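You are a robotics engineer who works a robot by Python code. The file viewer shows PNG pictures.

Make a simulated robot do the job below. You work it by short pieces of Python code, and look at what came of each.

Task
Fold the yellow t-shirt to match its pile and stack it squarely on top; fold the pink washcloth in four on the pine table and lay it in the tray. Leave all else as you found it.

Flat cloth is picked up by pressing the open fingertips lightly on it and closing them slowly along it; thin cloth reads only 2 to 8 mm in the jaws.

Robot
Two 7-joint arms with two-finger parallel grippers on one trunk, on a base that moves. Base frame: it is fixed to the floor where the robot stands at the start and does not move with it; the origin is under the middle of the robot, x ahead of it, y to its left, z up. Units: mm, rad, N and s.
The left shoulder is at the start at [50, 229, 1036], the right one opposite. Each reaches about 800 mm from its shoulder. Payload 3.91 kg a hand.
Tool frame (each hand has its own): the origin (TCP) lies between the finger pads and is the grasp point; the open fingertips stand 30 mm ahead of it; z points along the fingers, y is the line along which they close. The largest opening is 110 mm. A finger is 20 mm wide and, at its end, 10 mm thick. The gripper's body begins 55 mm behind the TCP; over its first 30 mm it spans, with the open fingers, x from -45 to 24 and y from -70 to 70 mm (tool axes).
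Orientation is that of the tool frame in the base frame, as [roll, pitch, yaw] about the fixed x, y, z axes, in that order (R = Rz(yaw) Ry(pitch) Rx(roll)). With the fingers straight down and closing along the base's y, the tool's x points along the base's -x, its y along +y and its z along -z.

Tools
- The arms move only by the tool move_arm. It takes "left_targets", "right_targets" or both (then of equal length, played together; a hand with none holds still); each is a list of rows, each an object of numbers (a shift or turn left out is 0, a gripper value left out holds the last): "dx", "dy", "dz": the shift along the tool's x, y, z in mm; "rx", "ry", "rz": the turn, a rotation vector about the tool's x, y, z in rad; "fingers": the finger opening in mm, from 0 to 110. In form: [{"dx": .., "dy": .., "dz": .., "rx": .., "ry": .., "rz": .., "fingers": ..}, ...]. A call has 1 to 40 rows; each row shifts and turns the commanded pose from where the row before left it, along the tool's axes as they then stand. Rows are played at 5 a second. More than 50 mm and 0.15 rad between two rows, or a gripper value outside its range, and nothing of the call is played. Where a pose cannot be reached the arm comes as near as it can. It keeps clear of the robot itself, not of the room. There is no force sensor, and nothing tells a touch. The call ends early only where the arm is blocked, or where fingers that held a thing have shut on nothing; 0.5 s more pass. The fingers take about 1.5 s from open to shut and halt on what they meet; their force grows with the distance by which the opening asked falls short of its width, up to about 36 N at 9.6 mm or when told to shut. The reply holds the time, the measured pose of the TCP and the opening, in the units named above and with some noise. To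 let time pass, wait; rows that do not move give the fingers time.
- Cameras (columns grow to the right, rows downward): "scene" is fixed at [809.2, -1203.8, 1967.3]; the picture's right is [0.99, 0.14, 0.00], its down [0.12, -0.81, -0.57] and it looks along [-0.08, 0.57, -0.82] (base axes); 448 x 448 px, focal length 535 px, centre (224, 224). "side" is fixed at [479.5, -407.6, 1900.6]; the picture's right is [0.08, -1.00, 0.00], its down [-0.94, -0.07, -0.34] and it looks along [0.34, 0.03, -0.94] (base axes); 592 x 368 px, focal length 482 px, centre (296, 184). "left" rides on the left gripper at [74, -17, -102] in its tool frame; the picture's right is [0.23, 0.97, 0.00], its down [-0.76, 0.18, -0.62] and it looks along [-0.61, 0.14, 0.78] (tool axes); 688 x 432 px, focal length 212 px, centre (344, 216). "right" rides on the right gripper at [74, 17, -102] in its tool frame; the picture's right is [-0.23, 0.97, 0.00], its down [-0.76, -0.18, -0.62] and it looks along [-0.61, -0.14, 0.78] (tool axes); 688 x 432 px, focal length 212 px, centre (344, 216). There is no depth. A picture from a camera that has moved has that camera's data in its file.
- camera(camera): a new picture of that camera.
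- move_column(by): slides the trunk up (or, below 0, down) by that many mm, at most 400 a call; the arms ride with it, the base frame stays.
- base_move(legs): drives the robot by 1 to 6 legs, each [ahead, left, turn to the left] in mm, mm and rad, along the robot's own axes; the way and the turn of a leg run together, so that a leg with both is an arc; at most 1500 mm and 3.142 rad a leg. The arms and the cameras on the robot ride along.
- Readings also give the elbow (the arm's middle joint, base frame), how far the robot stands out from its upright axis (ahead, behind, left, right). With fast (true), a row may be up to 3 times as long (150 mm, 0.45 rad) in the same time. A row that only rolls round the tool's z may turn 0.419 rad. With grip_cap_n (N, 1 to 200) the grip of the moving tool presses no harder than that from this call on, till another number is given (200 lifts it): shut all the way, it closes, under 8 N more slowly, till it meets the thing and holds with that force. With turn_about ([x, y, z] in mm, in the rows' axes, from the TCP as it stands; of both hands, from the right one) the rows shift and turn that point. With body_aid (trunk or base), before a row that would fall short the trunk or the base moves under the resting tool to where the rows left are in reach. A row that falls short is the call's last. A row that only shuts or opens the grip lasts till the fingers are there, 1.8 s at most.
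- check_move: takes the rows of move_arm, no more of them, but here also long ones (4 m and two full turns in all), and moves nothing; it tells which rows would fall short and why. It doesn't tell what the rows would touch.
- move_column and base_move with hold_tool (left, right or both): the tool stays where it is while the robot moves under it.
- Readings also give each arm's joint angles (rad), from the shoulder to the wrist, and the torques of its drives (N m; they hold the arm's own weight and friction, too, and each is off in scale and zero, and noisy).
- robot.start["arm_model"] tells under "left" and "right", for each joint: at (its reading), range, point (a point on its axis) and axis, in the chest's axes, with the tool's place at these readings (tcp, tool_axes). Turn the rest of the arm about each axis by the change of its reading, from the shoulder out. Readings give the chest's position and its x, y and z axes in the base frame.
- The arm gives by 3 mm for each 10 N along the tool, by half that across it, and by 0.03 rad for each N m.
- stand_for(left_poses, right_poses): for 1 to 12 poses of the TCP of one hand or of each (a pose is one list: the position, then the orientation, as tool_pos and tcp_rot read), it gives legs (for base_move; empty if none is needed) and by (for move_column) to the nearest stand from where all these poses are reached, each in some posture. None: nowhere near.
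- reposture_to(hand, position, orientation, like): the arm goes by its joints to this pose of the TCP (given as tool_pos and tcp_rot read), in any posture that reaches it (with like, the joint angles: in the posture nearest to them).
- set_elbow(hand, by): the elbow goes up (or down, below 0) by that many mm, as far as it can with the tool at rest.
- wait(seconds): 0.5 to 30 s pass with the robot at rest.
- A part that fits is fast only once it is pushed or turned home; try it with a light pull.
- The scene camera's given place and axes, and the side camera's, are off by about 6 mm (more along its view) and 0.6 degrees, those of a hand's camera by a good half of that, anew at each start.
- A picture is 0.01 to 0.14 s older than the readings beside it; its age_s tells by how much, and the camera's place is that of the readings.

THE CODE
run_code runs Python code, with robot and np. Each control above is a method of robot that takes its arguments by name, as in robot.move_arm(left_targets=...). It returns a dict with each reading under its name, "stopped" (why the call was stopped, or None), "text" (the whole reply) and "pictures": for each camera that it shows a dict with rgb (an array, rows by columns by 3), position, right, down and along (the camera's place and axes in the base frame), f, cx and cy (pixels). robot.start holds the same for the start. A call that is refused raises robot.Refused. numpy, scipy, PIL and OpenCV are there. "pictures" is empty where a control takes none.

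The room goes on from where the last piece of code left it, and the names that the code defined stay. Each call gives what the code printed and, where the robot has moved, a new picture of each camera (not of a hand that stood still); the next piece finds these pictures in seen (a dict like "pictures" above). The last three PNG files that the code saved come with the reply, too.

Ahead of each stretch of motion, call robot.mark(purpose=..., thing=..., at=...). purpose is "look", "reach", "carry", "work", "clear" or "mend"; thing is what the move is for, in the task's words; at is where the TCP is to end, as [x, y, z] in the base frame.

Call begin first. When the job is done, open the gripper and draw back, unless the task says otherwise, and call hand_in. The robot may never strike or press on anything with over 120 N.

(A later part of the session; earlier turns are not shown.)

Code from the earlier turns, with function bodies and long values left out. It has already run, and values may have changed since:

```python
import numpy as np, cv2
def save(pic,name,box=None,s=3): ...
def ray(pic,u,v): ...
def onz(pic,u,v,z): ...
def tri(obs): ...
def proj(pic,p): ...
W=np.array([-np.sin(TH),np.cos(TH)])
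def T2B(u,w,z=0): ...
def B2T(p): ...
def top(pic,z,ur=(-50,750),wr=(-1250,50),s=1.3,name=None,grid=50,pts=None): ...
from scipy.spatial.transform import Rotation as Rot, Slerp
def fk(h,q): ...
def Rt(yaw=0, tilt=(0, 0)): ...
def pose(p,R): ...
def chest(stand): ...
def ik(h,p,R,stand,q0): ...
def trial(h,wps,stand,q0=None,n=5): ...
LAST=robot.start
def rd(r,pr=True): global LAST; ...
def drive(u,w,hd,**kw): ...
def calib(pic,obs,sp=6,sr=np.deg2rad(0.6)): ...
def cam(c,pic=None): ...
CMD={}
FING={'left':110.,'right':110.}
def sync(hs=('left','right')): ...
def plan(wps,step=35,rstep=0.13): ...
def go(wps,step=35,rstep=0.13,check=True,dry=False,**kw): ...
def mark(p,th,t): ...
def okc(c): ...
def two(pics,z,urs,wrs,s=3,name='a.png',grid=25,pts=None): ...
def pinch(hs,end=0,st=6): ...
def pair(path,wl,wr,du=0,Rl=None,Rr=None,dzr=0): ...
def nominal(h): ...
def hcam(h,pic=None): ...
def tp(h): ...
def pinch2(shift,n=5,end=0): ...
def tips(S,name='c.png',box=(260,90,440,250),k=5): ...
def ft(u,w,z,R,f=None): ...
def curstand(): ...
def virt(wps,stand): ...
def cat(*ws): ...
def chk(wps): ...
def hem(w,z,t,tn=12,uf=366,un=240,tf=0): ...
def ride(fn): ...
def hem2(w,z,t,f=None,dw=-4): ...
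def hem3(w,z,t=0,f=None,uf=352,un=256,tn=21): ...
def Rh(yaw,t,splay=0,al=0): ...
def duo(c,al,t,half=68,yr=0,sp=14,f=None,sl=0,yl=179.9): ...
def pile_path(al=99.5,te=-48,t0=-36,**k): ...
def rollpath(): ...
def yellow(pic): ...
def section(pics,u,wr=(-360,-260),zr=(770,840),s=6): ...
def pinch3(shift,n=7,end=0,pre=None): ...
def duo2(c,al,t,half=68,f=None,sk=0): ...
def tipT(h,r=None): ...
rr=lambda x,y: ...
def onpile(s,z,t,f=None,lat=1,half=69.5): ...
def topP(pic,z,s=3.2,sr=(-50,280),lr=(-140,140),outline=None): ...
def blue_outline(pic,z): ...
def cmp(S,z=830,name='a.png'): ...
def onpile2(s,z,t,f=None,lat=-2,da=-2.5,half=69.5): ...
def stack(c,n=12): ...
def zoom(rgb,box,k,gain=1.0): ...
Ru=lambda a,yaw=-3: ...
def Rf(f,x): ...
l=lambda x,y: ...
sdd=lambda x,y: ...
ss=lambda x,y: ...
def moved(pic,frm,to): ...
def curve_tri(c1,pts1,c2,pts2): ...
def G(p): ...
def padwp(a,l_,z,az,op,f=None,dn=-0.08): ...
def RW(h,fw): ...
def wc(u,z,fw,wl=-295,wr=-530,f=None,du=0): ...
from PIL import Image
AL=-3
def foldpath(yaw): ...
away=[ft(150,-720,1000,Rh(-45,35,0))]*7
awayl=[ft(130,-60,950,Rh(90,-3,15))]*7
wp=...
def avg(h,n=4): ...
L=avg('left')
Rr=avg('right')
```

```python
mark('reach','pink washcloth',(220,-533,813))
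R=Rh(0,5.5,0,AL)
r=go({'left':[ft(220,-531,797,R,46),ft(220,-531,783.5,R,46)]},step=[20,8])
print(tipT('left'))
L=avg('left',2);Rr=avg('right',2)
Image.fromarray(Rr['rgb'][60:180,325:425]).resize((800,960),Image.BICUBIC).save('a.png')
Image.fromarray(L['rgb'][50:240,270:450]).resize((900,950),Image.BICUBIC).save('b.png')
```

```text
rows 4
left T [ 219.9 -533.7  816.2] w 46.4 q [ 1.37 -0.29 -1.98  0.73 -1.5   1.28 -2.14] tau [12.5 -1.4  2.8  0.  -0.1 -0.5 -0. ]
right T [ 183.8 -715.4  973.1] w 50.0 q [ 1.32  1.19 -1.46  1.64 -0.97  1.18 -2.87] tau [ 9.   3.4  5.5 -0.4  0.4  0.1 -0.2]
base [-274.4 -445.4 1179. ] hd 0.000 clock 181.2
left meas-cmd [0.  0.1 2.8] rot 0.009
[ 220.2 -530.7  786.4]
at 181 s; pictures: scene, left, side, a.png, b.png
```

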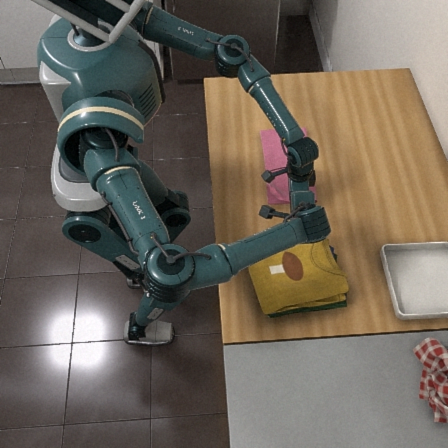

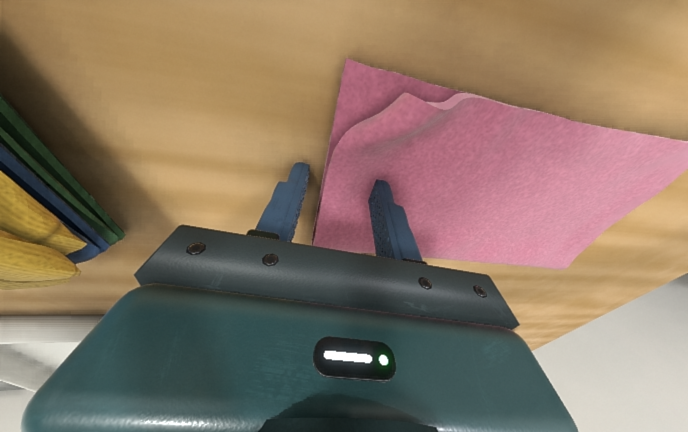

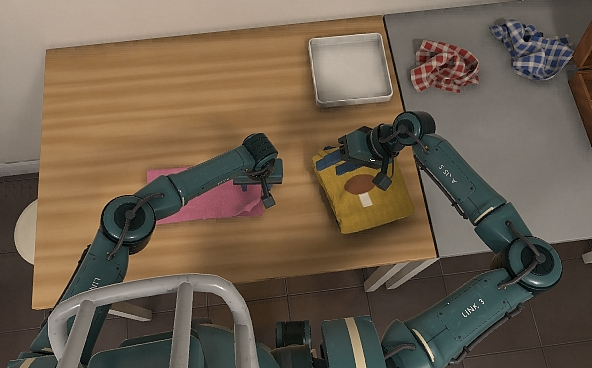

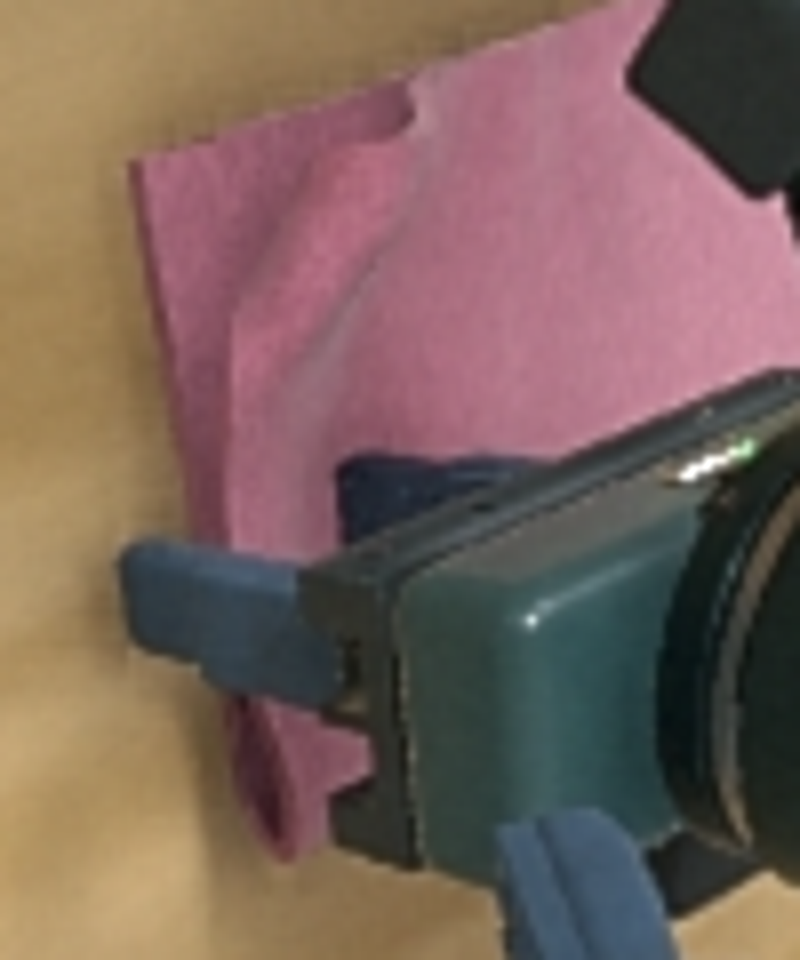

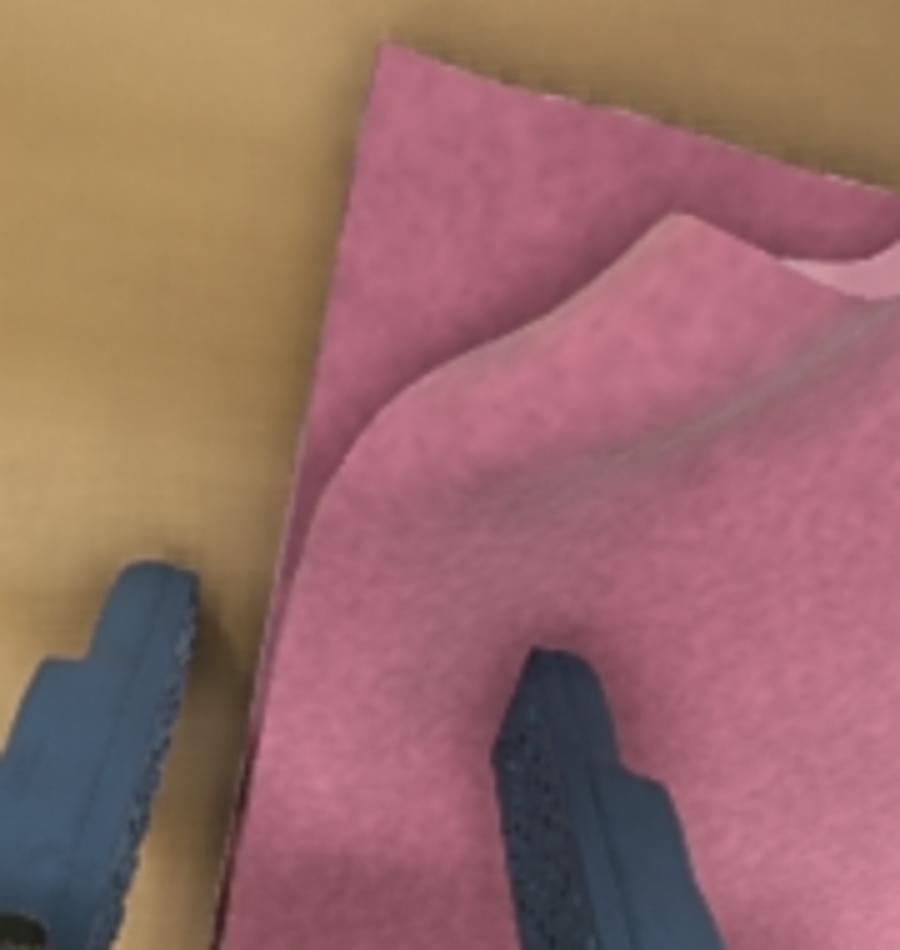

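```python
Rm_=Rot.from_euler('xyz',LAST['left_tcp_rot']).as_matrix()
print('rot err (tool)',Rot.from_matrix(CMD['left'][1].T@Rm_).as_rotvec())
def rows_for(h,poses):
    p0,R0=CMD[h];rows=[]
    for p,R,f in poses:
        d=R0.T@(p-p0);rv=Rot.from_matrix(R0.T@R).as_rotvec()
        row=dict(zip(('dx','dy','dz','rx','ry','rz'),map(float,np.r_[d,rv])))
        if f is not None: row['fingers']=float(f);FING[h]=float(f)
        rows.append(row);p0,R0=p,R
    CMD[h]=(p0,R0);return rows
p0,R0=CMD['left'];print(R0[:,1]@np.r_[W,0])
piv=p0+30*R0[:,2]+23*R0[:,1]
poses=[]
for f in (40,34,28,22,16,0):
    fe=max(f,10);t=min(12,np.degrees(np.arcsin(4.9/(fe+5))))
    R=Rh(0,t,0,AL);poses.append((piv-30*R[:,2]-fe/2*R[:,1],R,f))
mark('work','pink washcloth',tuple(B2T(poses[-1][0])))
r=rd(robot.move_arm(left_targets=rows_for('left',poses)+[dict(dx=0.)]*2))
print(tipT('left'),B2T(r['left_tool_pos'])-B2T(CMD['left'][0]))
L=avg('left',2);Rr=avg('right',2)
Image.fromarray(Rr['rgb'][60:180,325:425]).resize((800,960),Image.BICUBIC).save('a.png')
Image.fromarray(L['rgb'][50:240,270:450]).resize((900,950),Image.BICUBIC).save('b.png')
```

```text
rot err (tool) [-0. -0.  0.]
0.9940320424718876
left T [ 221.5 -520.5  817.4] w 9.5 q [ 1.37 -0.34 -2.03  0.67 -1.51  1.36 -2.16] tau [11.8 -0.8  2.2 -0.7 -0.2  0.1 -0. ]
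right T [ 183.7 -715.6  973. ] w 50.0 q [ 1.32  1.19 -1.46  1.64 -0.97  1.18 -2.87] tau [ 9.3  3.5  5.7 -0.3  0.5  0.1 -0.1]
base [-274.3 -445.5 1178.8] hd 0.000 clock 183.1
[ 222.  -514.1  788.1] [ 0.9 -1.3  3.4]
at 183 s; pictures: scene, left, side, a.png, b.png
```

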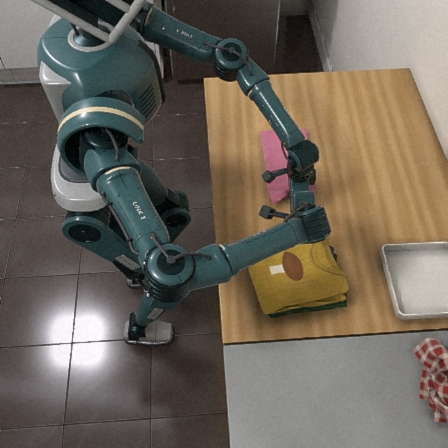

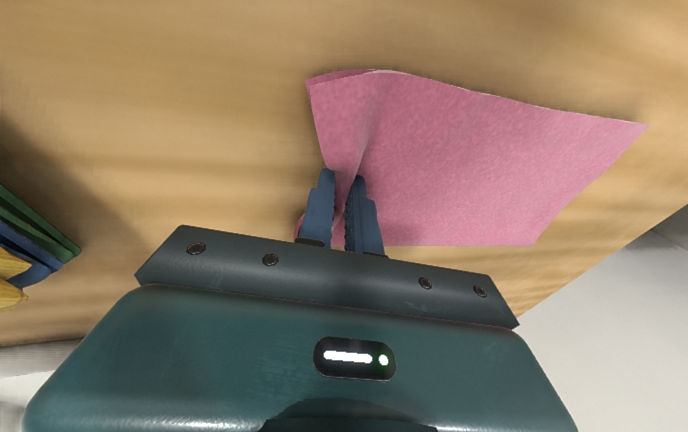

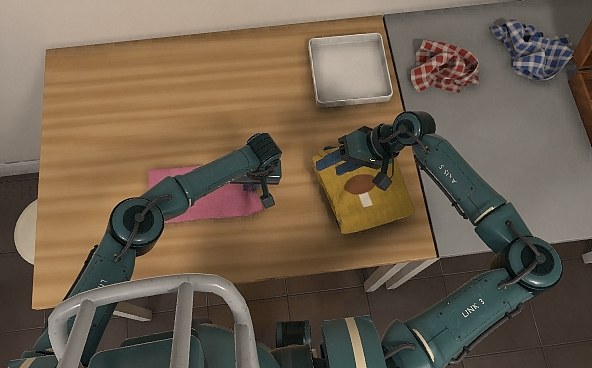

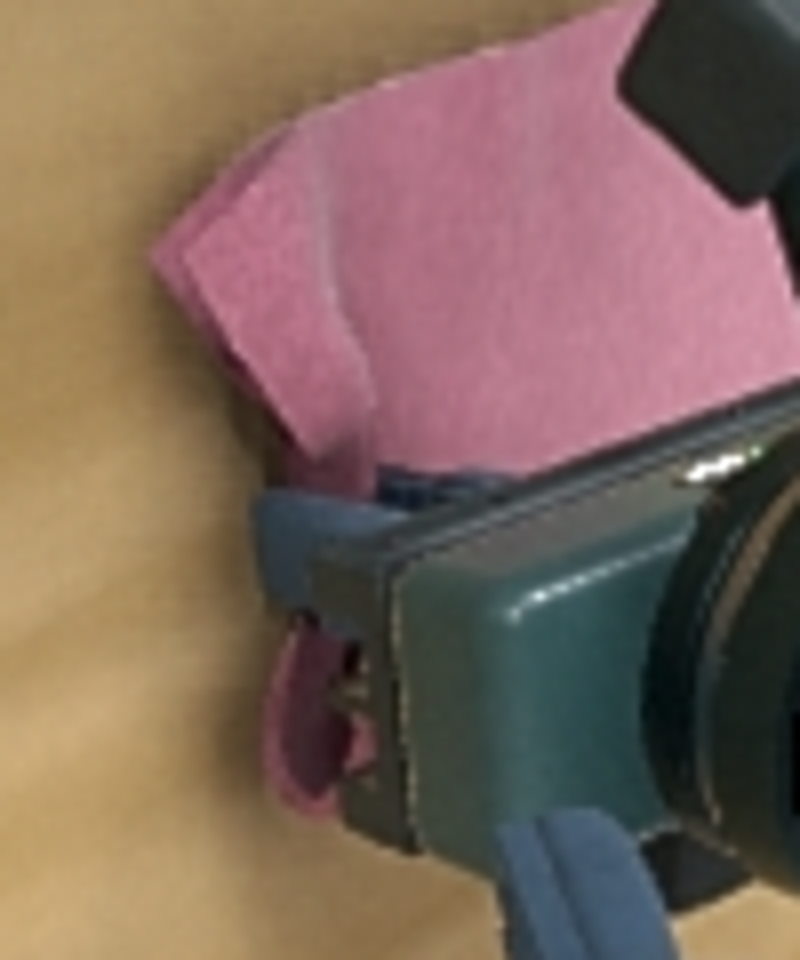

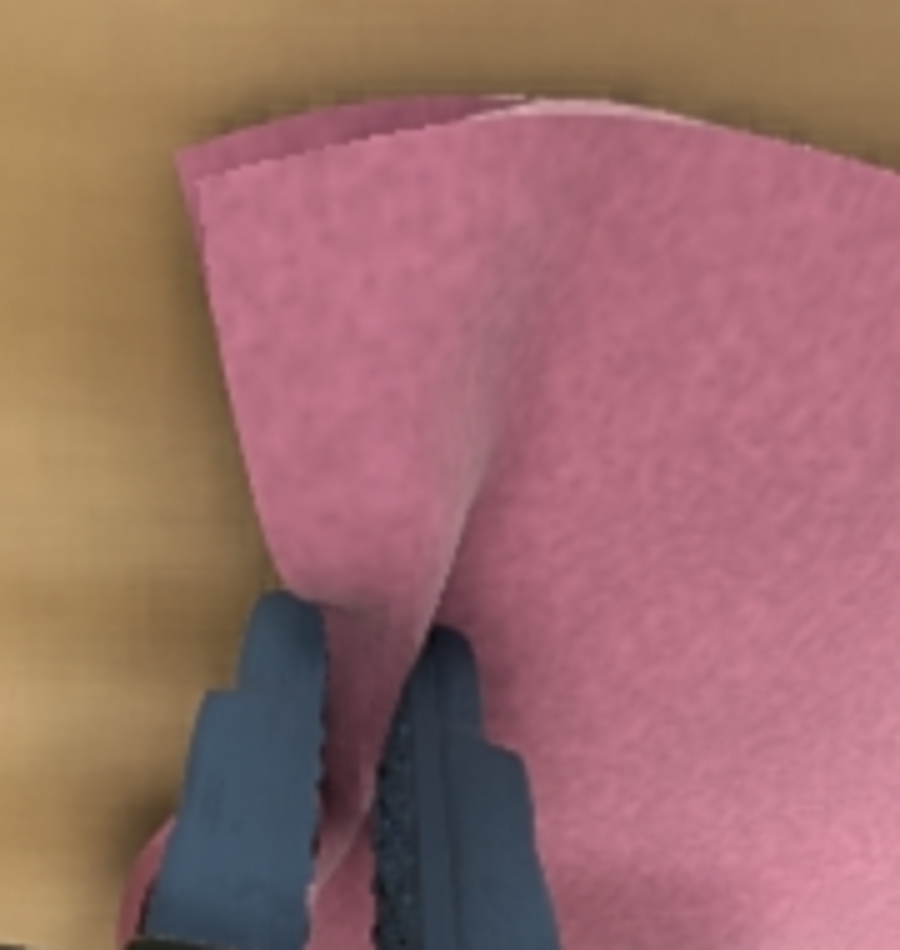

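```python
mark('work','pink washcloth',(231,-300,870))
wp={'left':[ft(222,-508,815,Rh(0,10,0,AL)),ft(223,-478,860,Rh(0,2,0,AL)),ft(226,-415,890,Rh(0,-12,0,AL)),ft(229,-355,878,Rh(0,-25,0,AL)),ft(231,-318,845,Rh(0,-33,0,AL))]}
r=go(wp,step=22)
print(tipT('left'))
L=avg('left',2);Rr=avg('right',2);S=avg('side',2);C=avg('scene',2)
Image.fromarray(Rr['rgb'][20:180,325:485]).resize((800,800),Image.BICUBIC).save('a.png')
two([L,S,C],788,[(120,330)]*3,[(-470,-220)]*3,s=2.2,name='b.png',grid=25)
```

```text
rows 13
left T [ 232.9 -302.9  870.3] w 7.8 q [ 1.33  0.73 -1.68  1.43 -1.18  0.97 -2.71] tau [15.3  0.7  6.5  1.7  0.5 -0.3  0.1]
right T [ 184.2 -715.5  972.8] w 50.0 q [ 1.32  1.19 -1.46  1.64 -0.97  1.19 -2.87] tau [ 9.4  3.4  6.1 -0.5  0.5  0.1 -0.2]
base [-274.3 -445.5 1178.4] hd 0.000 clock 186.7
left meas-cmd [ 1.  -1.2  0.1] rot 0.006
[ 232.  -319.2  845.1]
at 187 s; pictures: scene, left, side, a.png, b.png
```

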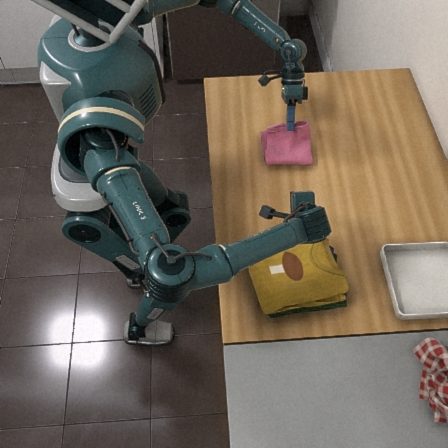

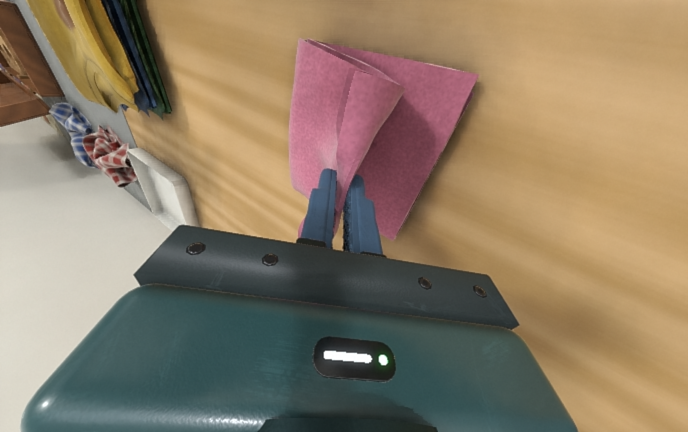

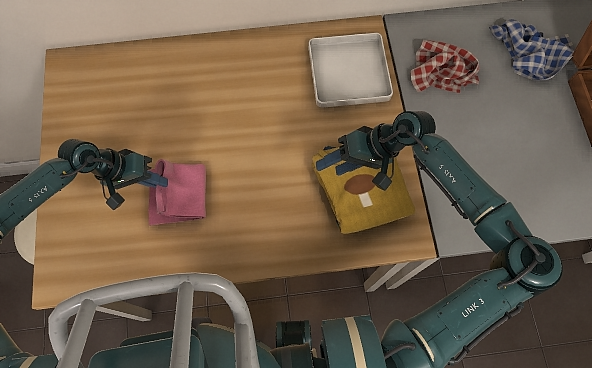

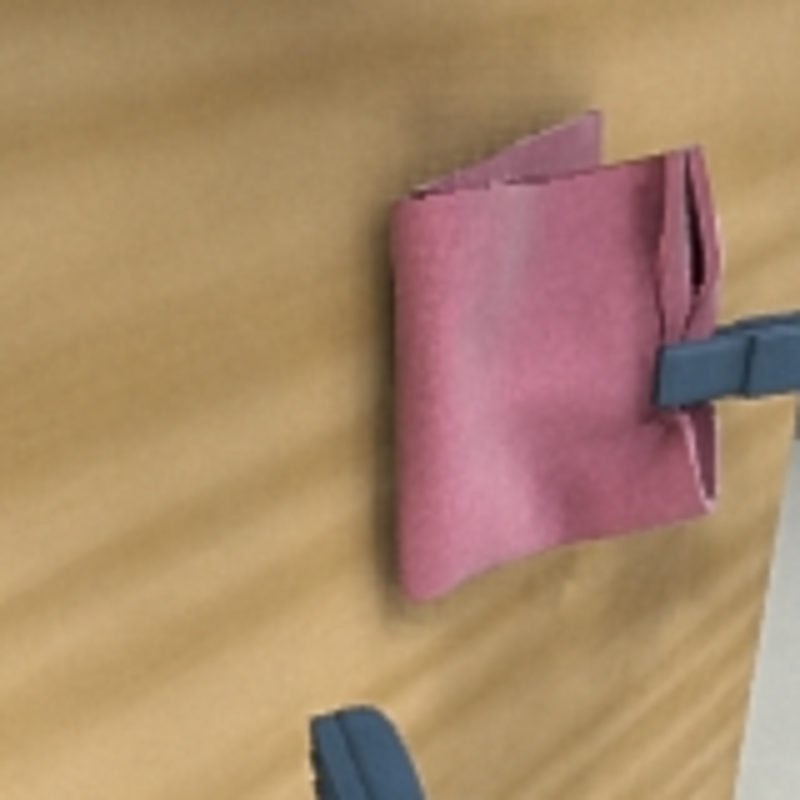

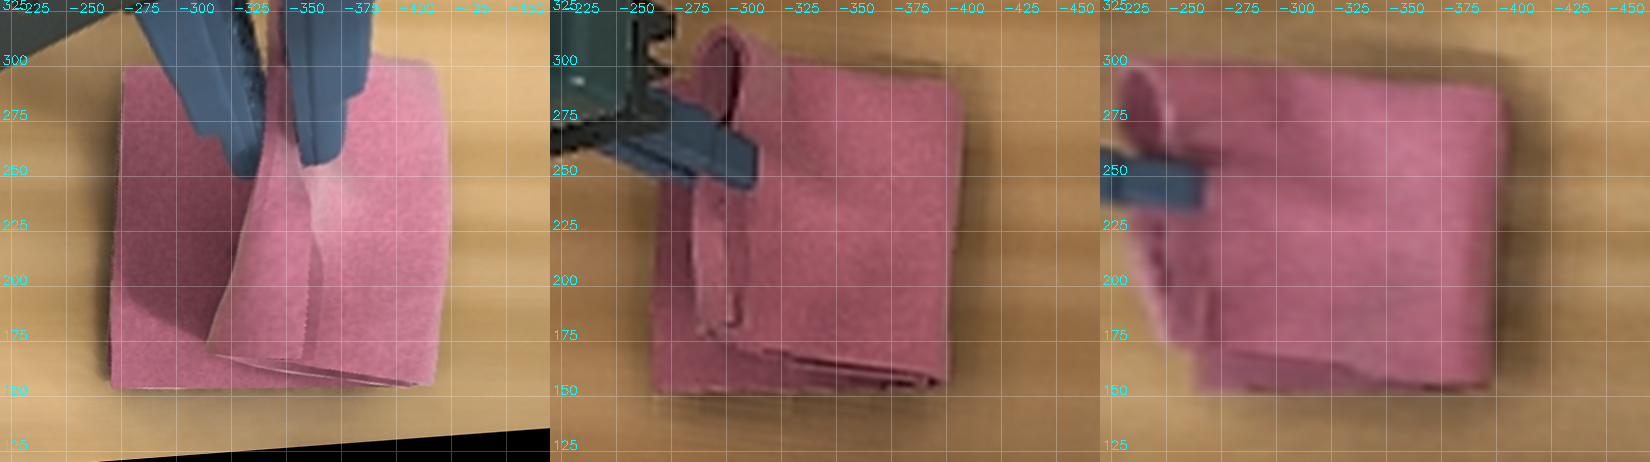

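```python
mark('work','pink washcloth',(232,-290,828))
R=Rh(0,-35,0,AL)
r=go({'left':[ft(232,-308,822,R),ft(232,-306,804,R)]},step=15)
print(tipT('left'))
L=avg('left',2);Rr=avg('right',2);S=avg('side',2);C=avg('scene',2)
Image.fromarray(Rr['rgb'][20:180,325:485]).resize((800,800),Image.BICUBIC).save('a.png')
two([L,S,C],790,[(120,330)]*3,[(-470,-220)]*3,s=2.2,name='b.png',grid=25)
```

```text
rows 3
left T [ 234.1 -289.1  830.3] w 7.8 q [ 1.24  0.72 -1.67  1.33 -1.12  0.93 -2.86] tau [14.2  1.2  6.   1.5  0.5 -0.2  0. ]
right T [ 184.  -715.7  972.8] w 50.0 q [ 1.32  1.19 -1.46  1.64 -0.97  1.18 -2.87] tau [ 9.2  2.8  5.6 -0.4  0.5  0.1 -0.1]
base [-274.3 -445.5 1179. ] hd 0.000 clock 188.5
left meas-cmd [ 1.2 -0.3  1.7] rot 0.009
[ 233.2 -306.1  805.6]
at 189 s; pictures: scene, left, side, a.png, b.png
```

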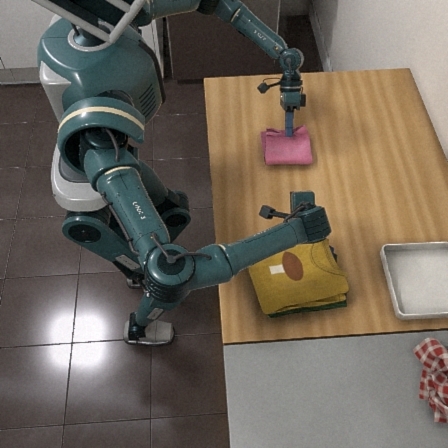

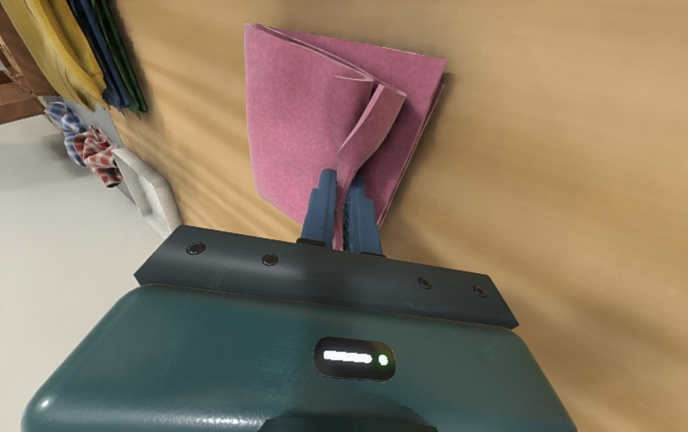

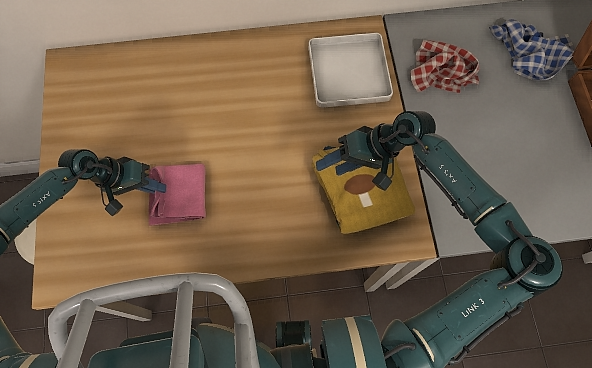

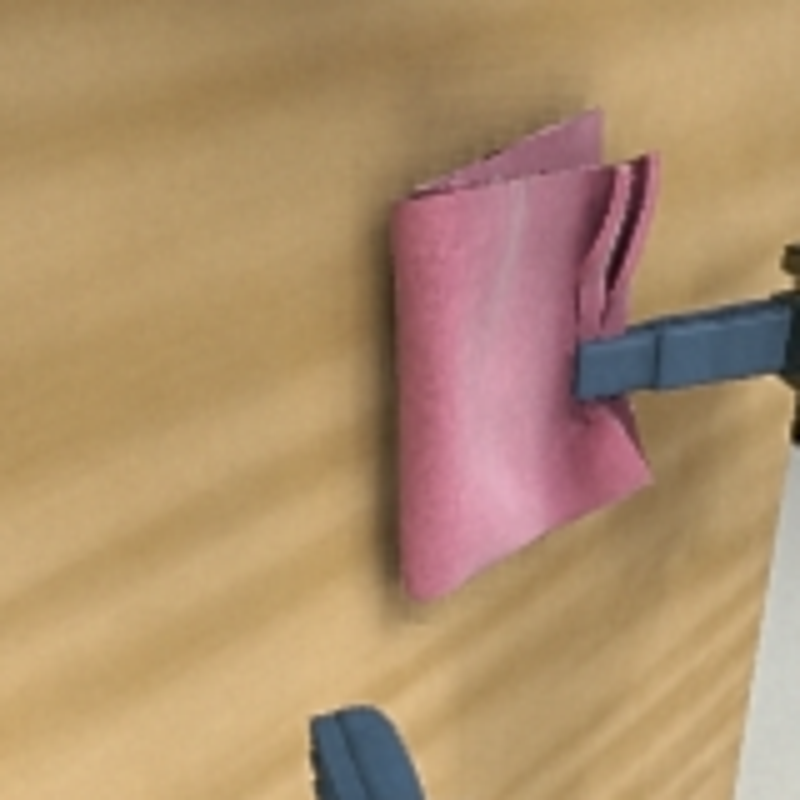

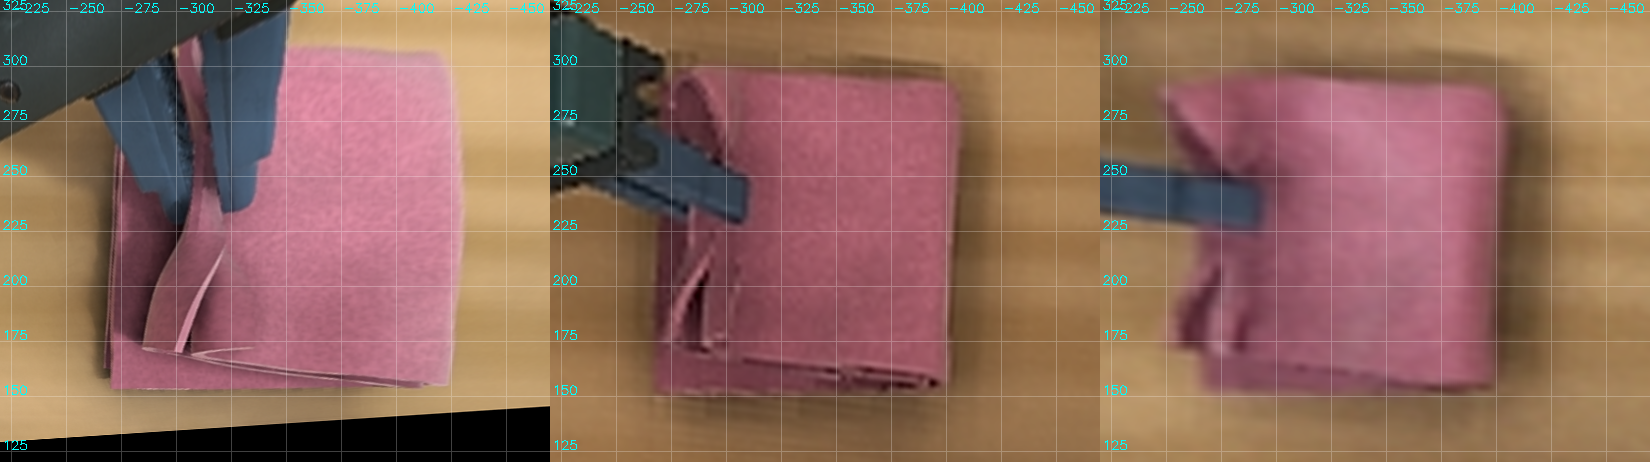

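```python
mark('clear','pink washcloth',(215,-170,900))
R=Rh(0,-35,0,AL)
go({'left':[ft(231,-304,808,R,24)]},step=10)
r=go({'left':[ft(231,-275,808,R,24),ft(231,-245,811,R,24),ft(226,-212,838,Rh(3,-33,0,AL),24),ft(215,-190,875,Rh(8,-30,0,AL),24)]},step=[14,16,25,30])
print(tipT('left'))
L=avg('left',2);Rr=avg('right',2);S=avg('side',2);C=avg('scene',2)
Image.fromarray(Rr['rgb'][20:180,325:485]).resize((800,800),Image.BICUBIC).save('a.png')
two([L,S,C],792,[(120,330)]*3,[(-470,-220)]*3,s=2.2,name='b.png',grid=25)
```

```text
rows 1
left T [ 232.9 -286.9  834. ] w 23.8 q [ 1.25  0.73 -1.67  1.34 -1.12  0.94 -2.85] tau [14.7  1.9  6.1  1.4  0.5 -0.1  0. ]
right T [ 184.1 -715.5  972.8] w 50.0 q [ 1.32  1.19 -1.46  1.64 -0.97  1.18 -2.87] tau [ 9.5  3.5  5.7 -0.2  0.5  0.  -0.1]
base [-274.3 -445.5 1179. ] hd 0.000 clock 189.4
left meas-cmd [ 1.  -0.1  1.4] rot 0.009
rows 8
left T [ 216.9 -175.4  902.4] w 23.8 q [ 1.39  1.   -1.67  1.46 -1.12  1.14 -2.76] tau [12.7  1.1  6.4  0.7  0.5 -0.  -0. ]
right T [ 184.2 -715.5  972.7] w 50.0 q [ 1.32  1.19 -1.46  1.64 -0.97  1.18 -2.87] tau [ 9.6  3.4  5.6 -0.3  0.5  0.1 -0.1]
base [-274.3 -445.5 1179.2] hd 0.000 clock 191.6
left meas-cmd [ 1.1 -0.3  1.4] rot 0.007
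[ 216.2 -190.2  876.3]
at 192 s; pictures: scene, left, side, a.png, b.png
```

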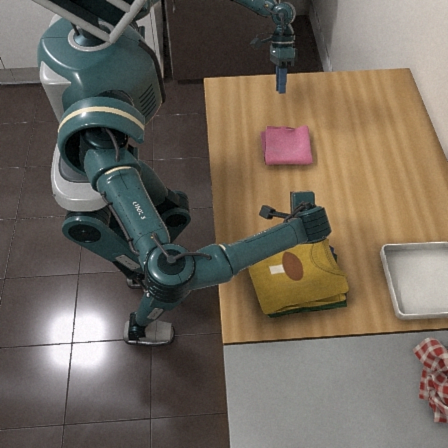

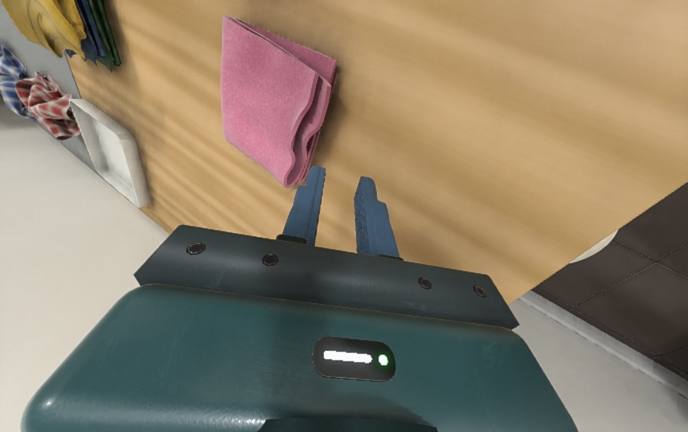

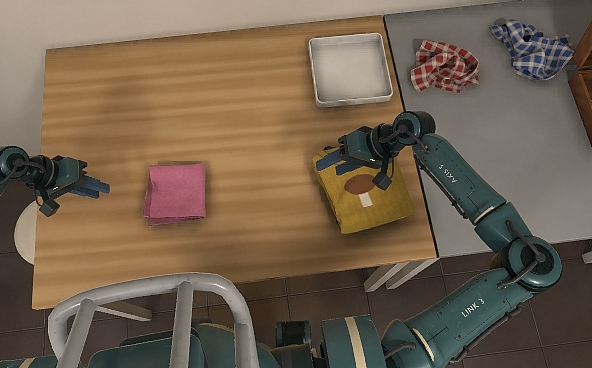

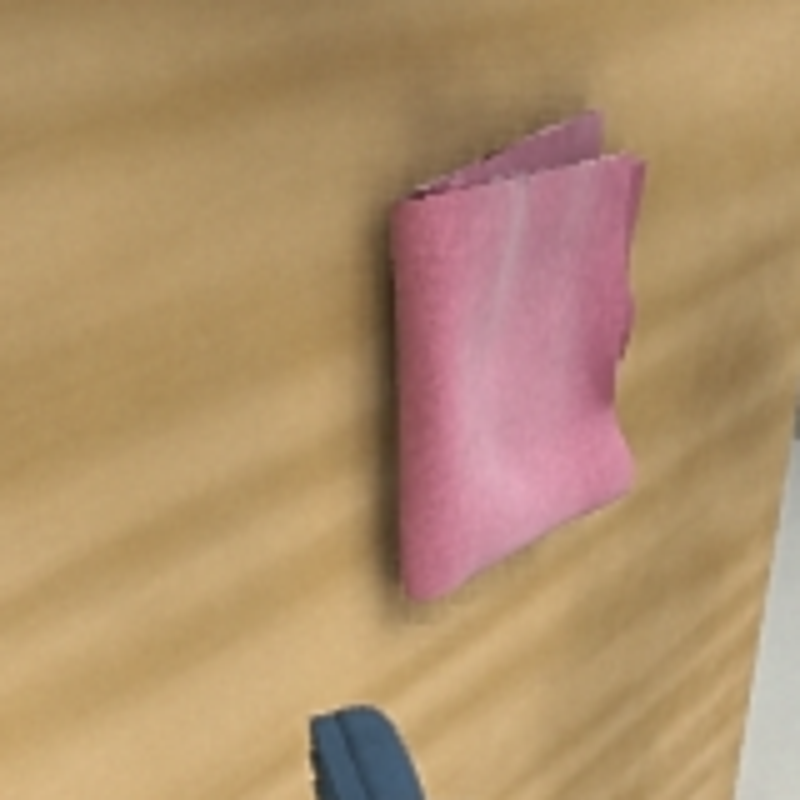

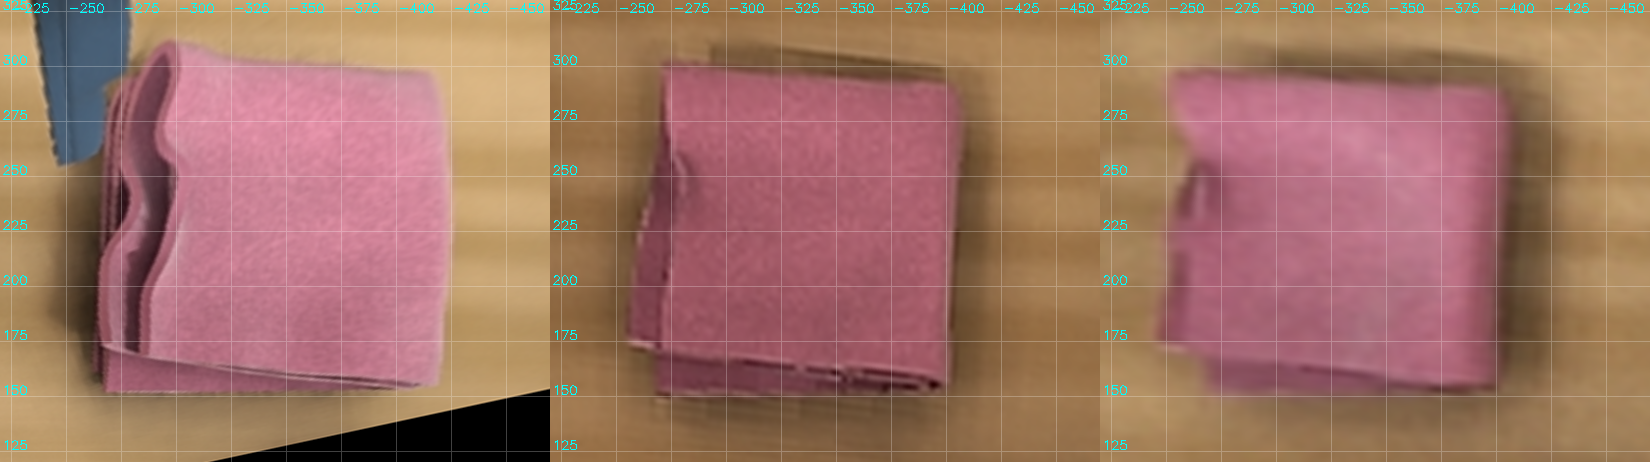

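```python
L=avg('left',5)
Image.fromarray(L['rgb'][5:200,205:355]).resize((900,1170),Image.BICUBIC).save('a.png')
print(B2T(L['position']),B2T(Rr['position']))
two([L,Rr,S],790,[(130,330)]*3,[(-430,-200)]*3,s=2.5,name='b.png',grid=10)
```

```text
[ 145.8 -142.7 1002.7] [ 108.7 -773.5 1054.5]
at 192 s; pictures: a.png, b.png
```

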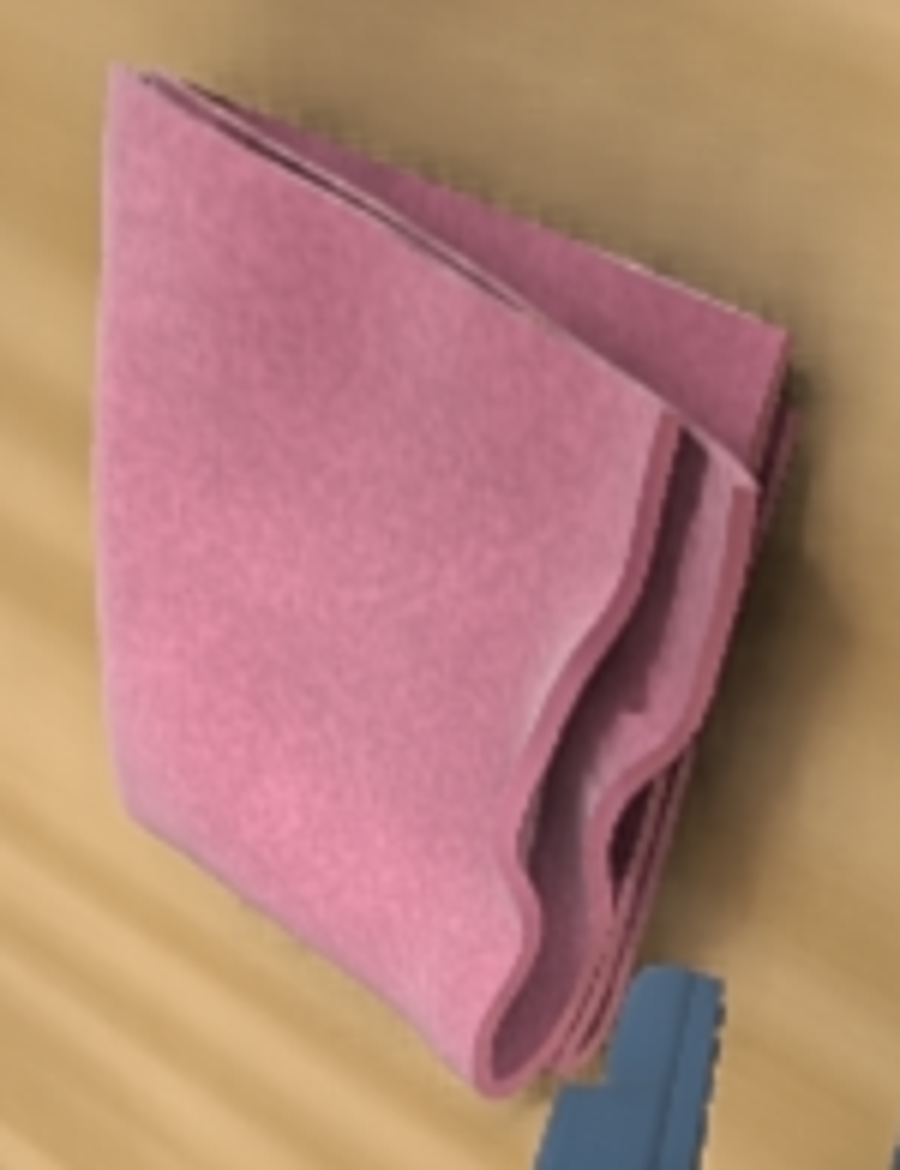

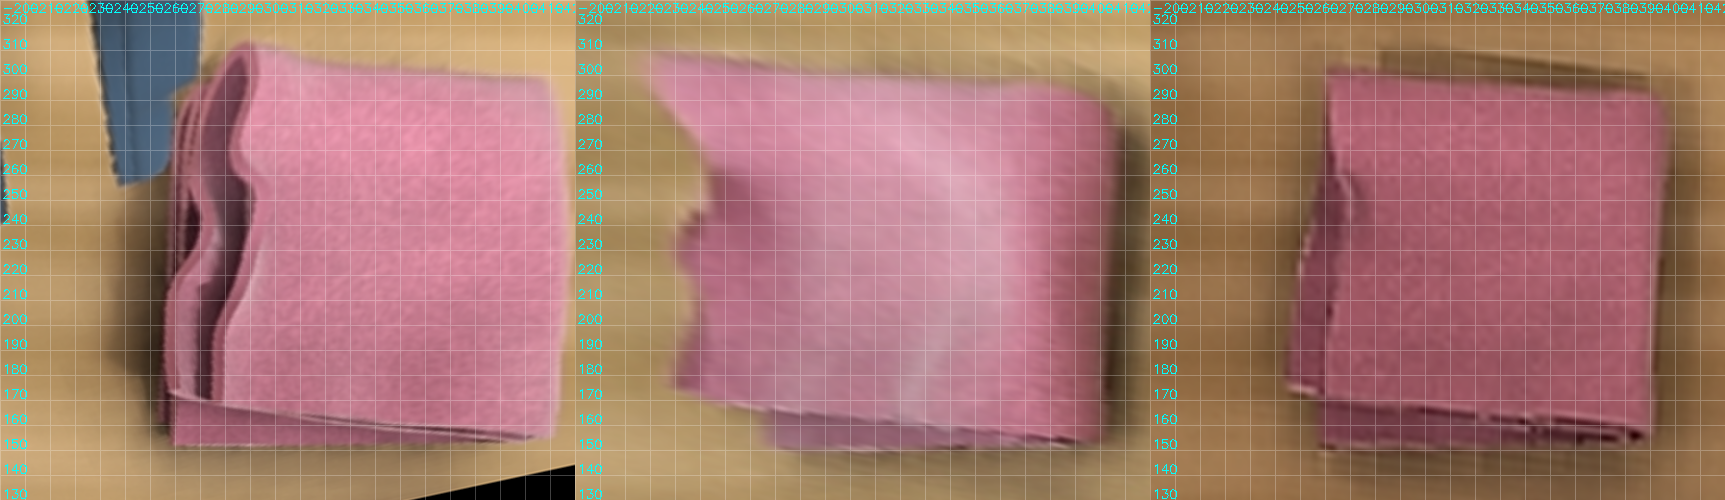

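```python
S=avg('side',4);C=avg('scene',4)
two([S,C],806,[(380,660)]*2,[(-940,-660)]*2,s=2.6,name='a.png',grid=20)
app=[ft(222,-420,850,Rh(0,13,0,AL)),ft(222,-395,790,Rh(0,13,0,AL)),ft(222,-385,795,Rh(0,38,0,AL)),ft(222,-385,950,Rh(0,38,0,AL))]
for u,z,t in((560,920,45),(560,920,55),(530,900,50),(500,860,45),(480,800,40)):
    print(u,z,t,end=' ');chk({'right':app+[ft(380,-600,970,Rh(0,t,0,-45)),ft(u,-800,z,Rh(0,t,0,-90))]})
```

```text
560 920 45 right hand would fall short: row 6 (row 6: the arm is stretched; short by 51.0 mm and 0.157 rad; no clear posture reaches the last pose from here; it does with the base 100.0 mm ahead and 0.0 to the left; with body_aid the robot looks for a place from which the rows are in reach)
560 920 55 right hand would fall short: row 6 (row 6: the arm is stretched; short by 26.0 mm and 0.07 rad; no clear posture reaches the last pose from here; it does with the base 100.0 mm ahead and 0.0 to the left; with body_aid the robot looks for a place from which the rows are in reach)
530 900 50 every row is in reach
500 860 45 every row is in reach
480 800 40 every row is in reach
at 192 s; pictures: scene, side, a.png
```

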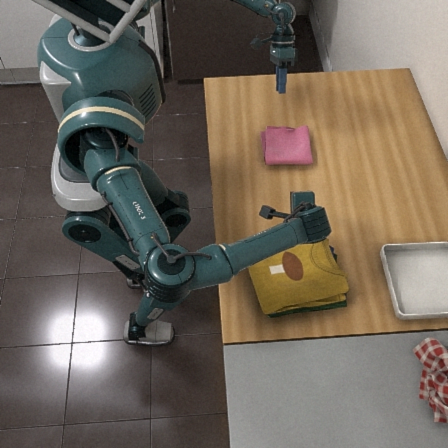

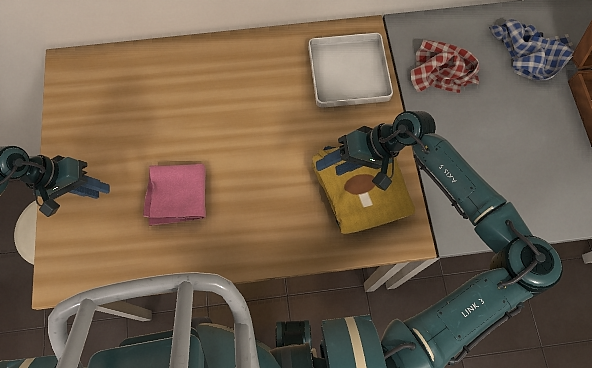

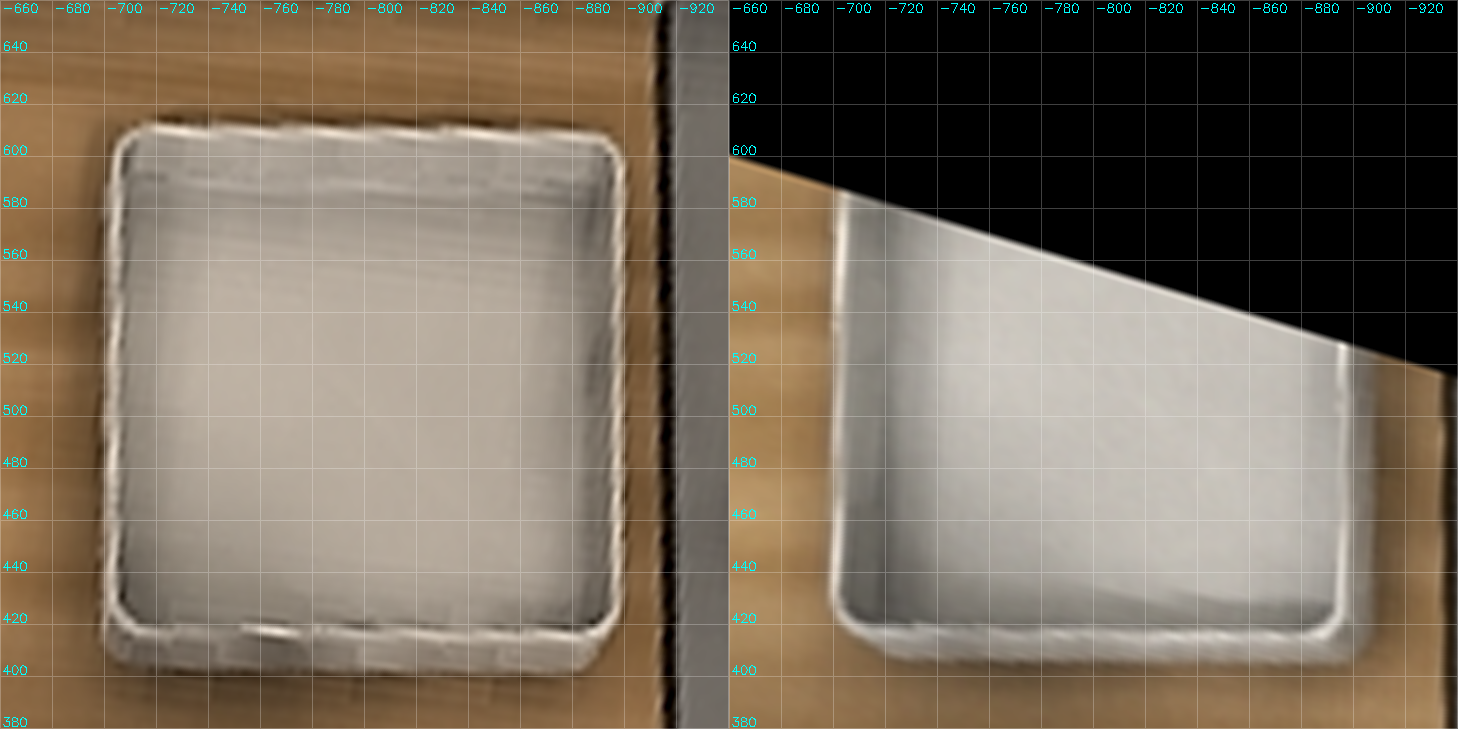

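```python
mark('reach','pink washcloth',(222,-407,862))
r=go({'right':[ft(205,-540,925,Rh(0,27,0,-1),50),ft(219,-425,870,Rh(0,15,0,AL),50),ft(222,-401,835,Rh(0,12,0,AL),50)]},step=[45,40,25])
print(tipT('right'))
L=avg('left',2);Rr=avg('right',3)
print(B2T(Rr['position']))
two([Rr,Rr],795,[(130,330)]*2,[(-460,-250)]*2,s=3.5,name='b.png',grid=10)
top(Rr,795,ur=(130,330),wr=(-460,-250),s=4.5,grid=10,name='b.png');
```

```text
rows 9
left T [ 217.  -175.6  902.3] w 23.8 q [ 1.39  1.   -1.67  1.46 -1.12  1.14 -2.77] tau [12.5  1.8  6.3  1.1  0.4 -0.1  0. ]
right T [ 221.6 -408.3  864. ] w 50.0 q [ 1.41  0.16 -1.75  1.27 -1.58  1.13 -1.98] tau [14.1  1.2  5.2 -0.1 -0.1 -0.1 -0.1]
base [-274.4 -445.5 1178.6] hd 0.000 clock 194.0
right meas-cmd [-0.1 -1.1 -0.3] rot 0.002
[ 221.9 -402.1  834.7]
[ 146.3 -413.6  964.2]
at 194 s; pictures: scene, right, side, b.png
```

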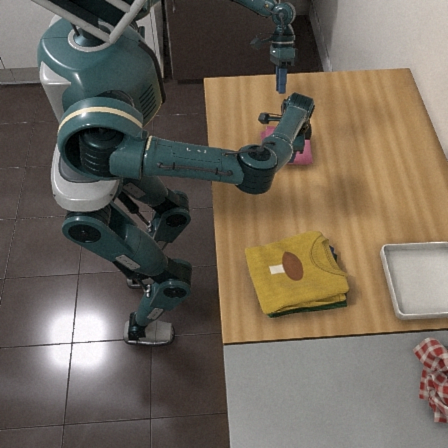

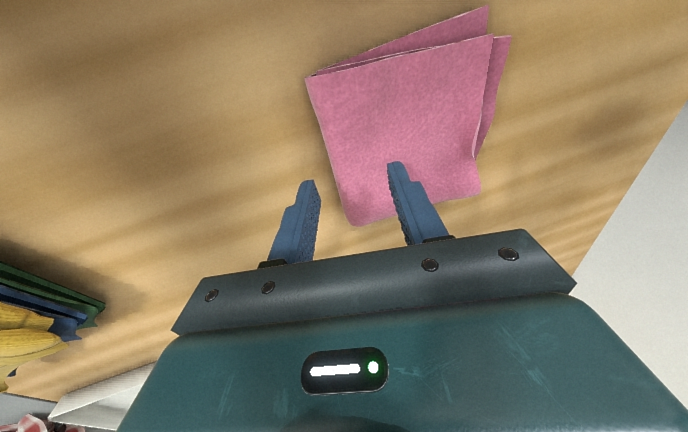

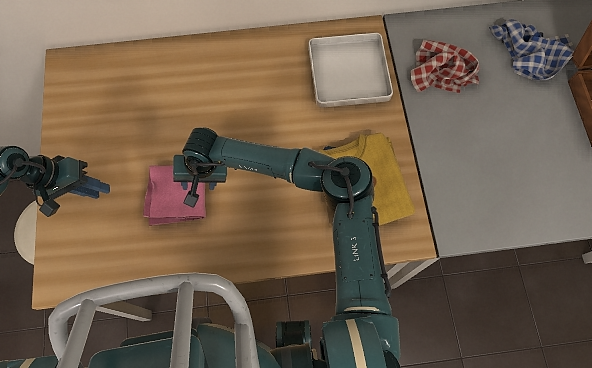

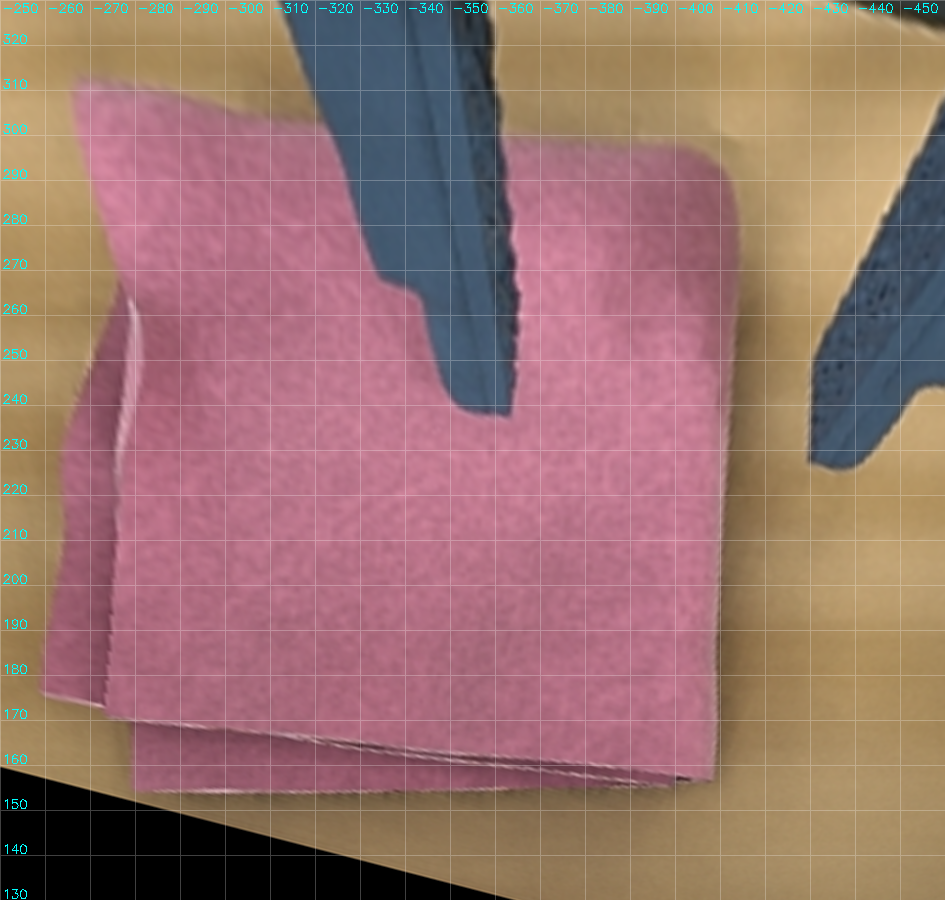

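```python
mark('reach','pink washcloth',(225,-405,815))
R=Rh(0,12,0,AL)
r=go({'right':[ft(225,-399,802,R,50),ft(225,-399,785.5,R,50)]},step=[20,9])
print(tipT('right'))
Rr=avg('right',2)
Image.fromarray(Rr['rgb'][20:260,270:510]).resize((720,720),Image.BICUBIC).save('a.png')
give=(B2T(r['right_tool_pos'])-B2T(CMD['right'][0]))[2]
if 0.8<give<5:
    p0,R0=CMD['right'];piv=p0+30*R0[:,2]+25*R0[:,1];poses=[]
    for f in (44,38,32,26,20,14,0):
        fe=max(f,12);t=min(33,np.degrees(np.arcsin(11/(fe+5))))
        R=Rh(0,t,0,AL);poses.append((piv-30*R[:,2]-fe/2*R[:,1],R,f))
    r=rd(robot.move_arm(right_targets=rows_for('right',poses)+[dict(dx=0.)]*2))
    print(tipT('right'),B2T(r['right_tool_pos'])-B2T(CMD['right'][0]))
    Rr=avg('right',2);L=avg('left',3)
    Image.fromarray(Rr['rgb'][20:260,270:510]).resize((960,960),Image.BICUBIC).save('b.png')
    Image.fromarray(L['rgb'][5:200,185:355]).resize((850,975),Image.BICUBIC).save('c.png')
```

```text
rows 4
left T [ 216.7 -175.5  902.5] w 23.8 q [ 1.39  1.   -1.67  1.46 -1.12  1.14 -2.77] tau [12.5  1.4  6.3  0.8  0.4 -0.1  0. ]
right T [ 225.1 -405.8  817.4] w 50.0 q [ 1.32  0.12 -1.78  1.16 -1.61  1.07 -2.03] tau [11.7 -0.1  3.2 -0.6 -0.2 -0.1 -0.2]
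base [-274.4 -445.5 1178.7] hd 0.000 clock 195.3
right meas-cmd [ 0.4 -0.6  2.6] rot 0.004
[ 225.4 -399.5  788.1]
left T [ 216.5 -175.6  902.5] w 23.8 q [ 1.39  1.   -1.67  1.46 -1.12  1.14 -2.77] tau [13.1  1.4  6.5  1.   0.4 -0.1  0.1]
right T [ 225.5 -396.8  816. ] w 8.7 q [ 1.18  0.27 -1.64  1.25 -1.53  0.81 -2.23] tau [10.   1.   2.2  0.9 -0.2  0.1 -0.1]
base [-274.3 -445.5 1178.6] hd 0.000 clock 197.4
[ 226.5 -380.5  790.8] [ 0.4 -0.9  3.4]
at 197 s; pictures: scene, right, side, a.png, b.png, c.png
```

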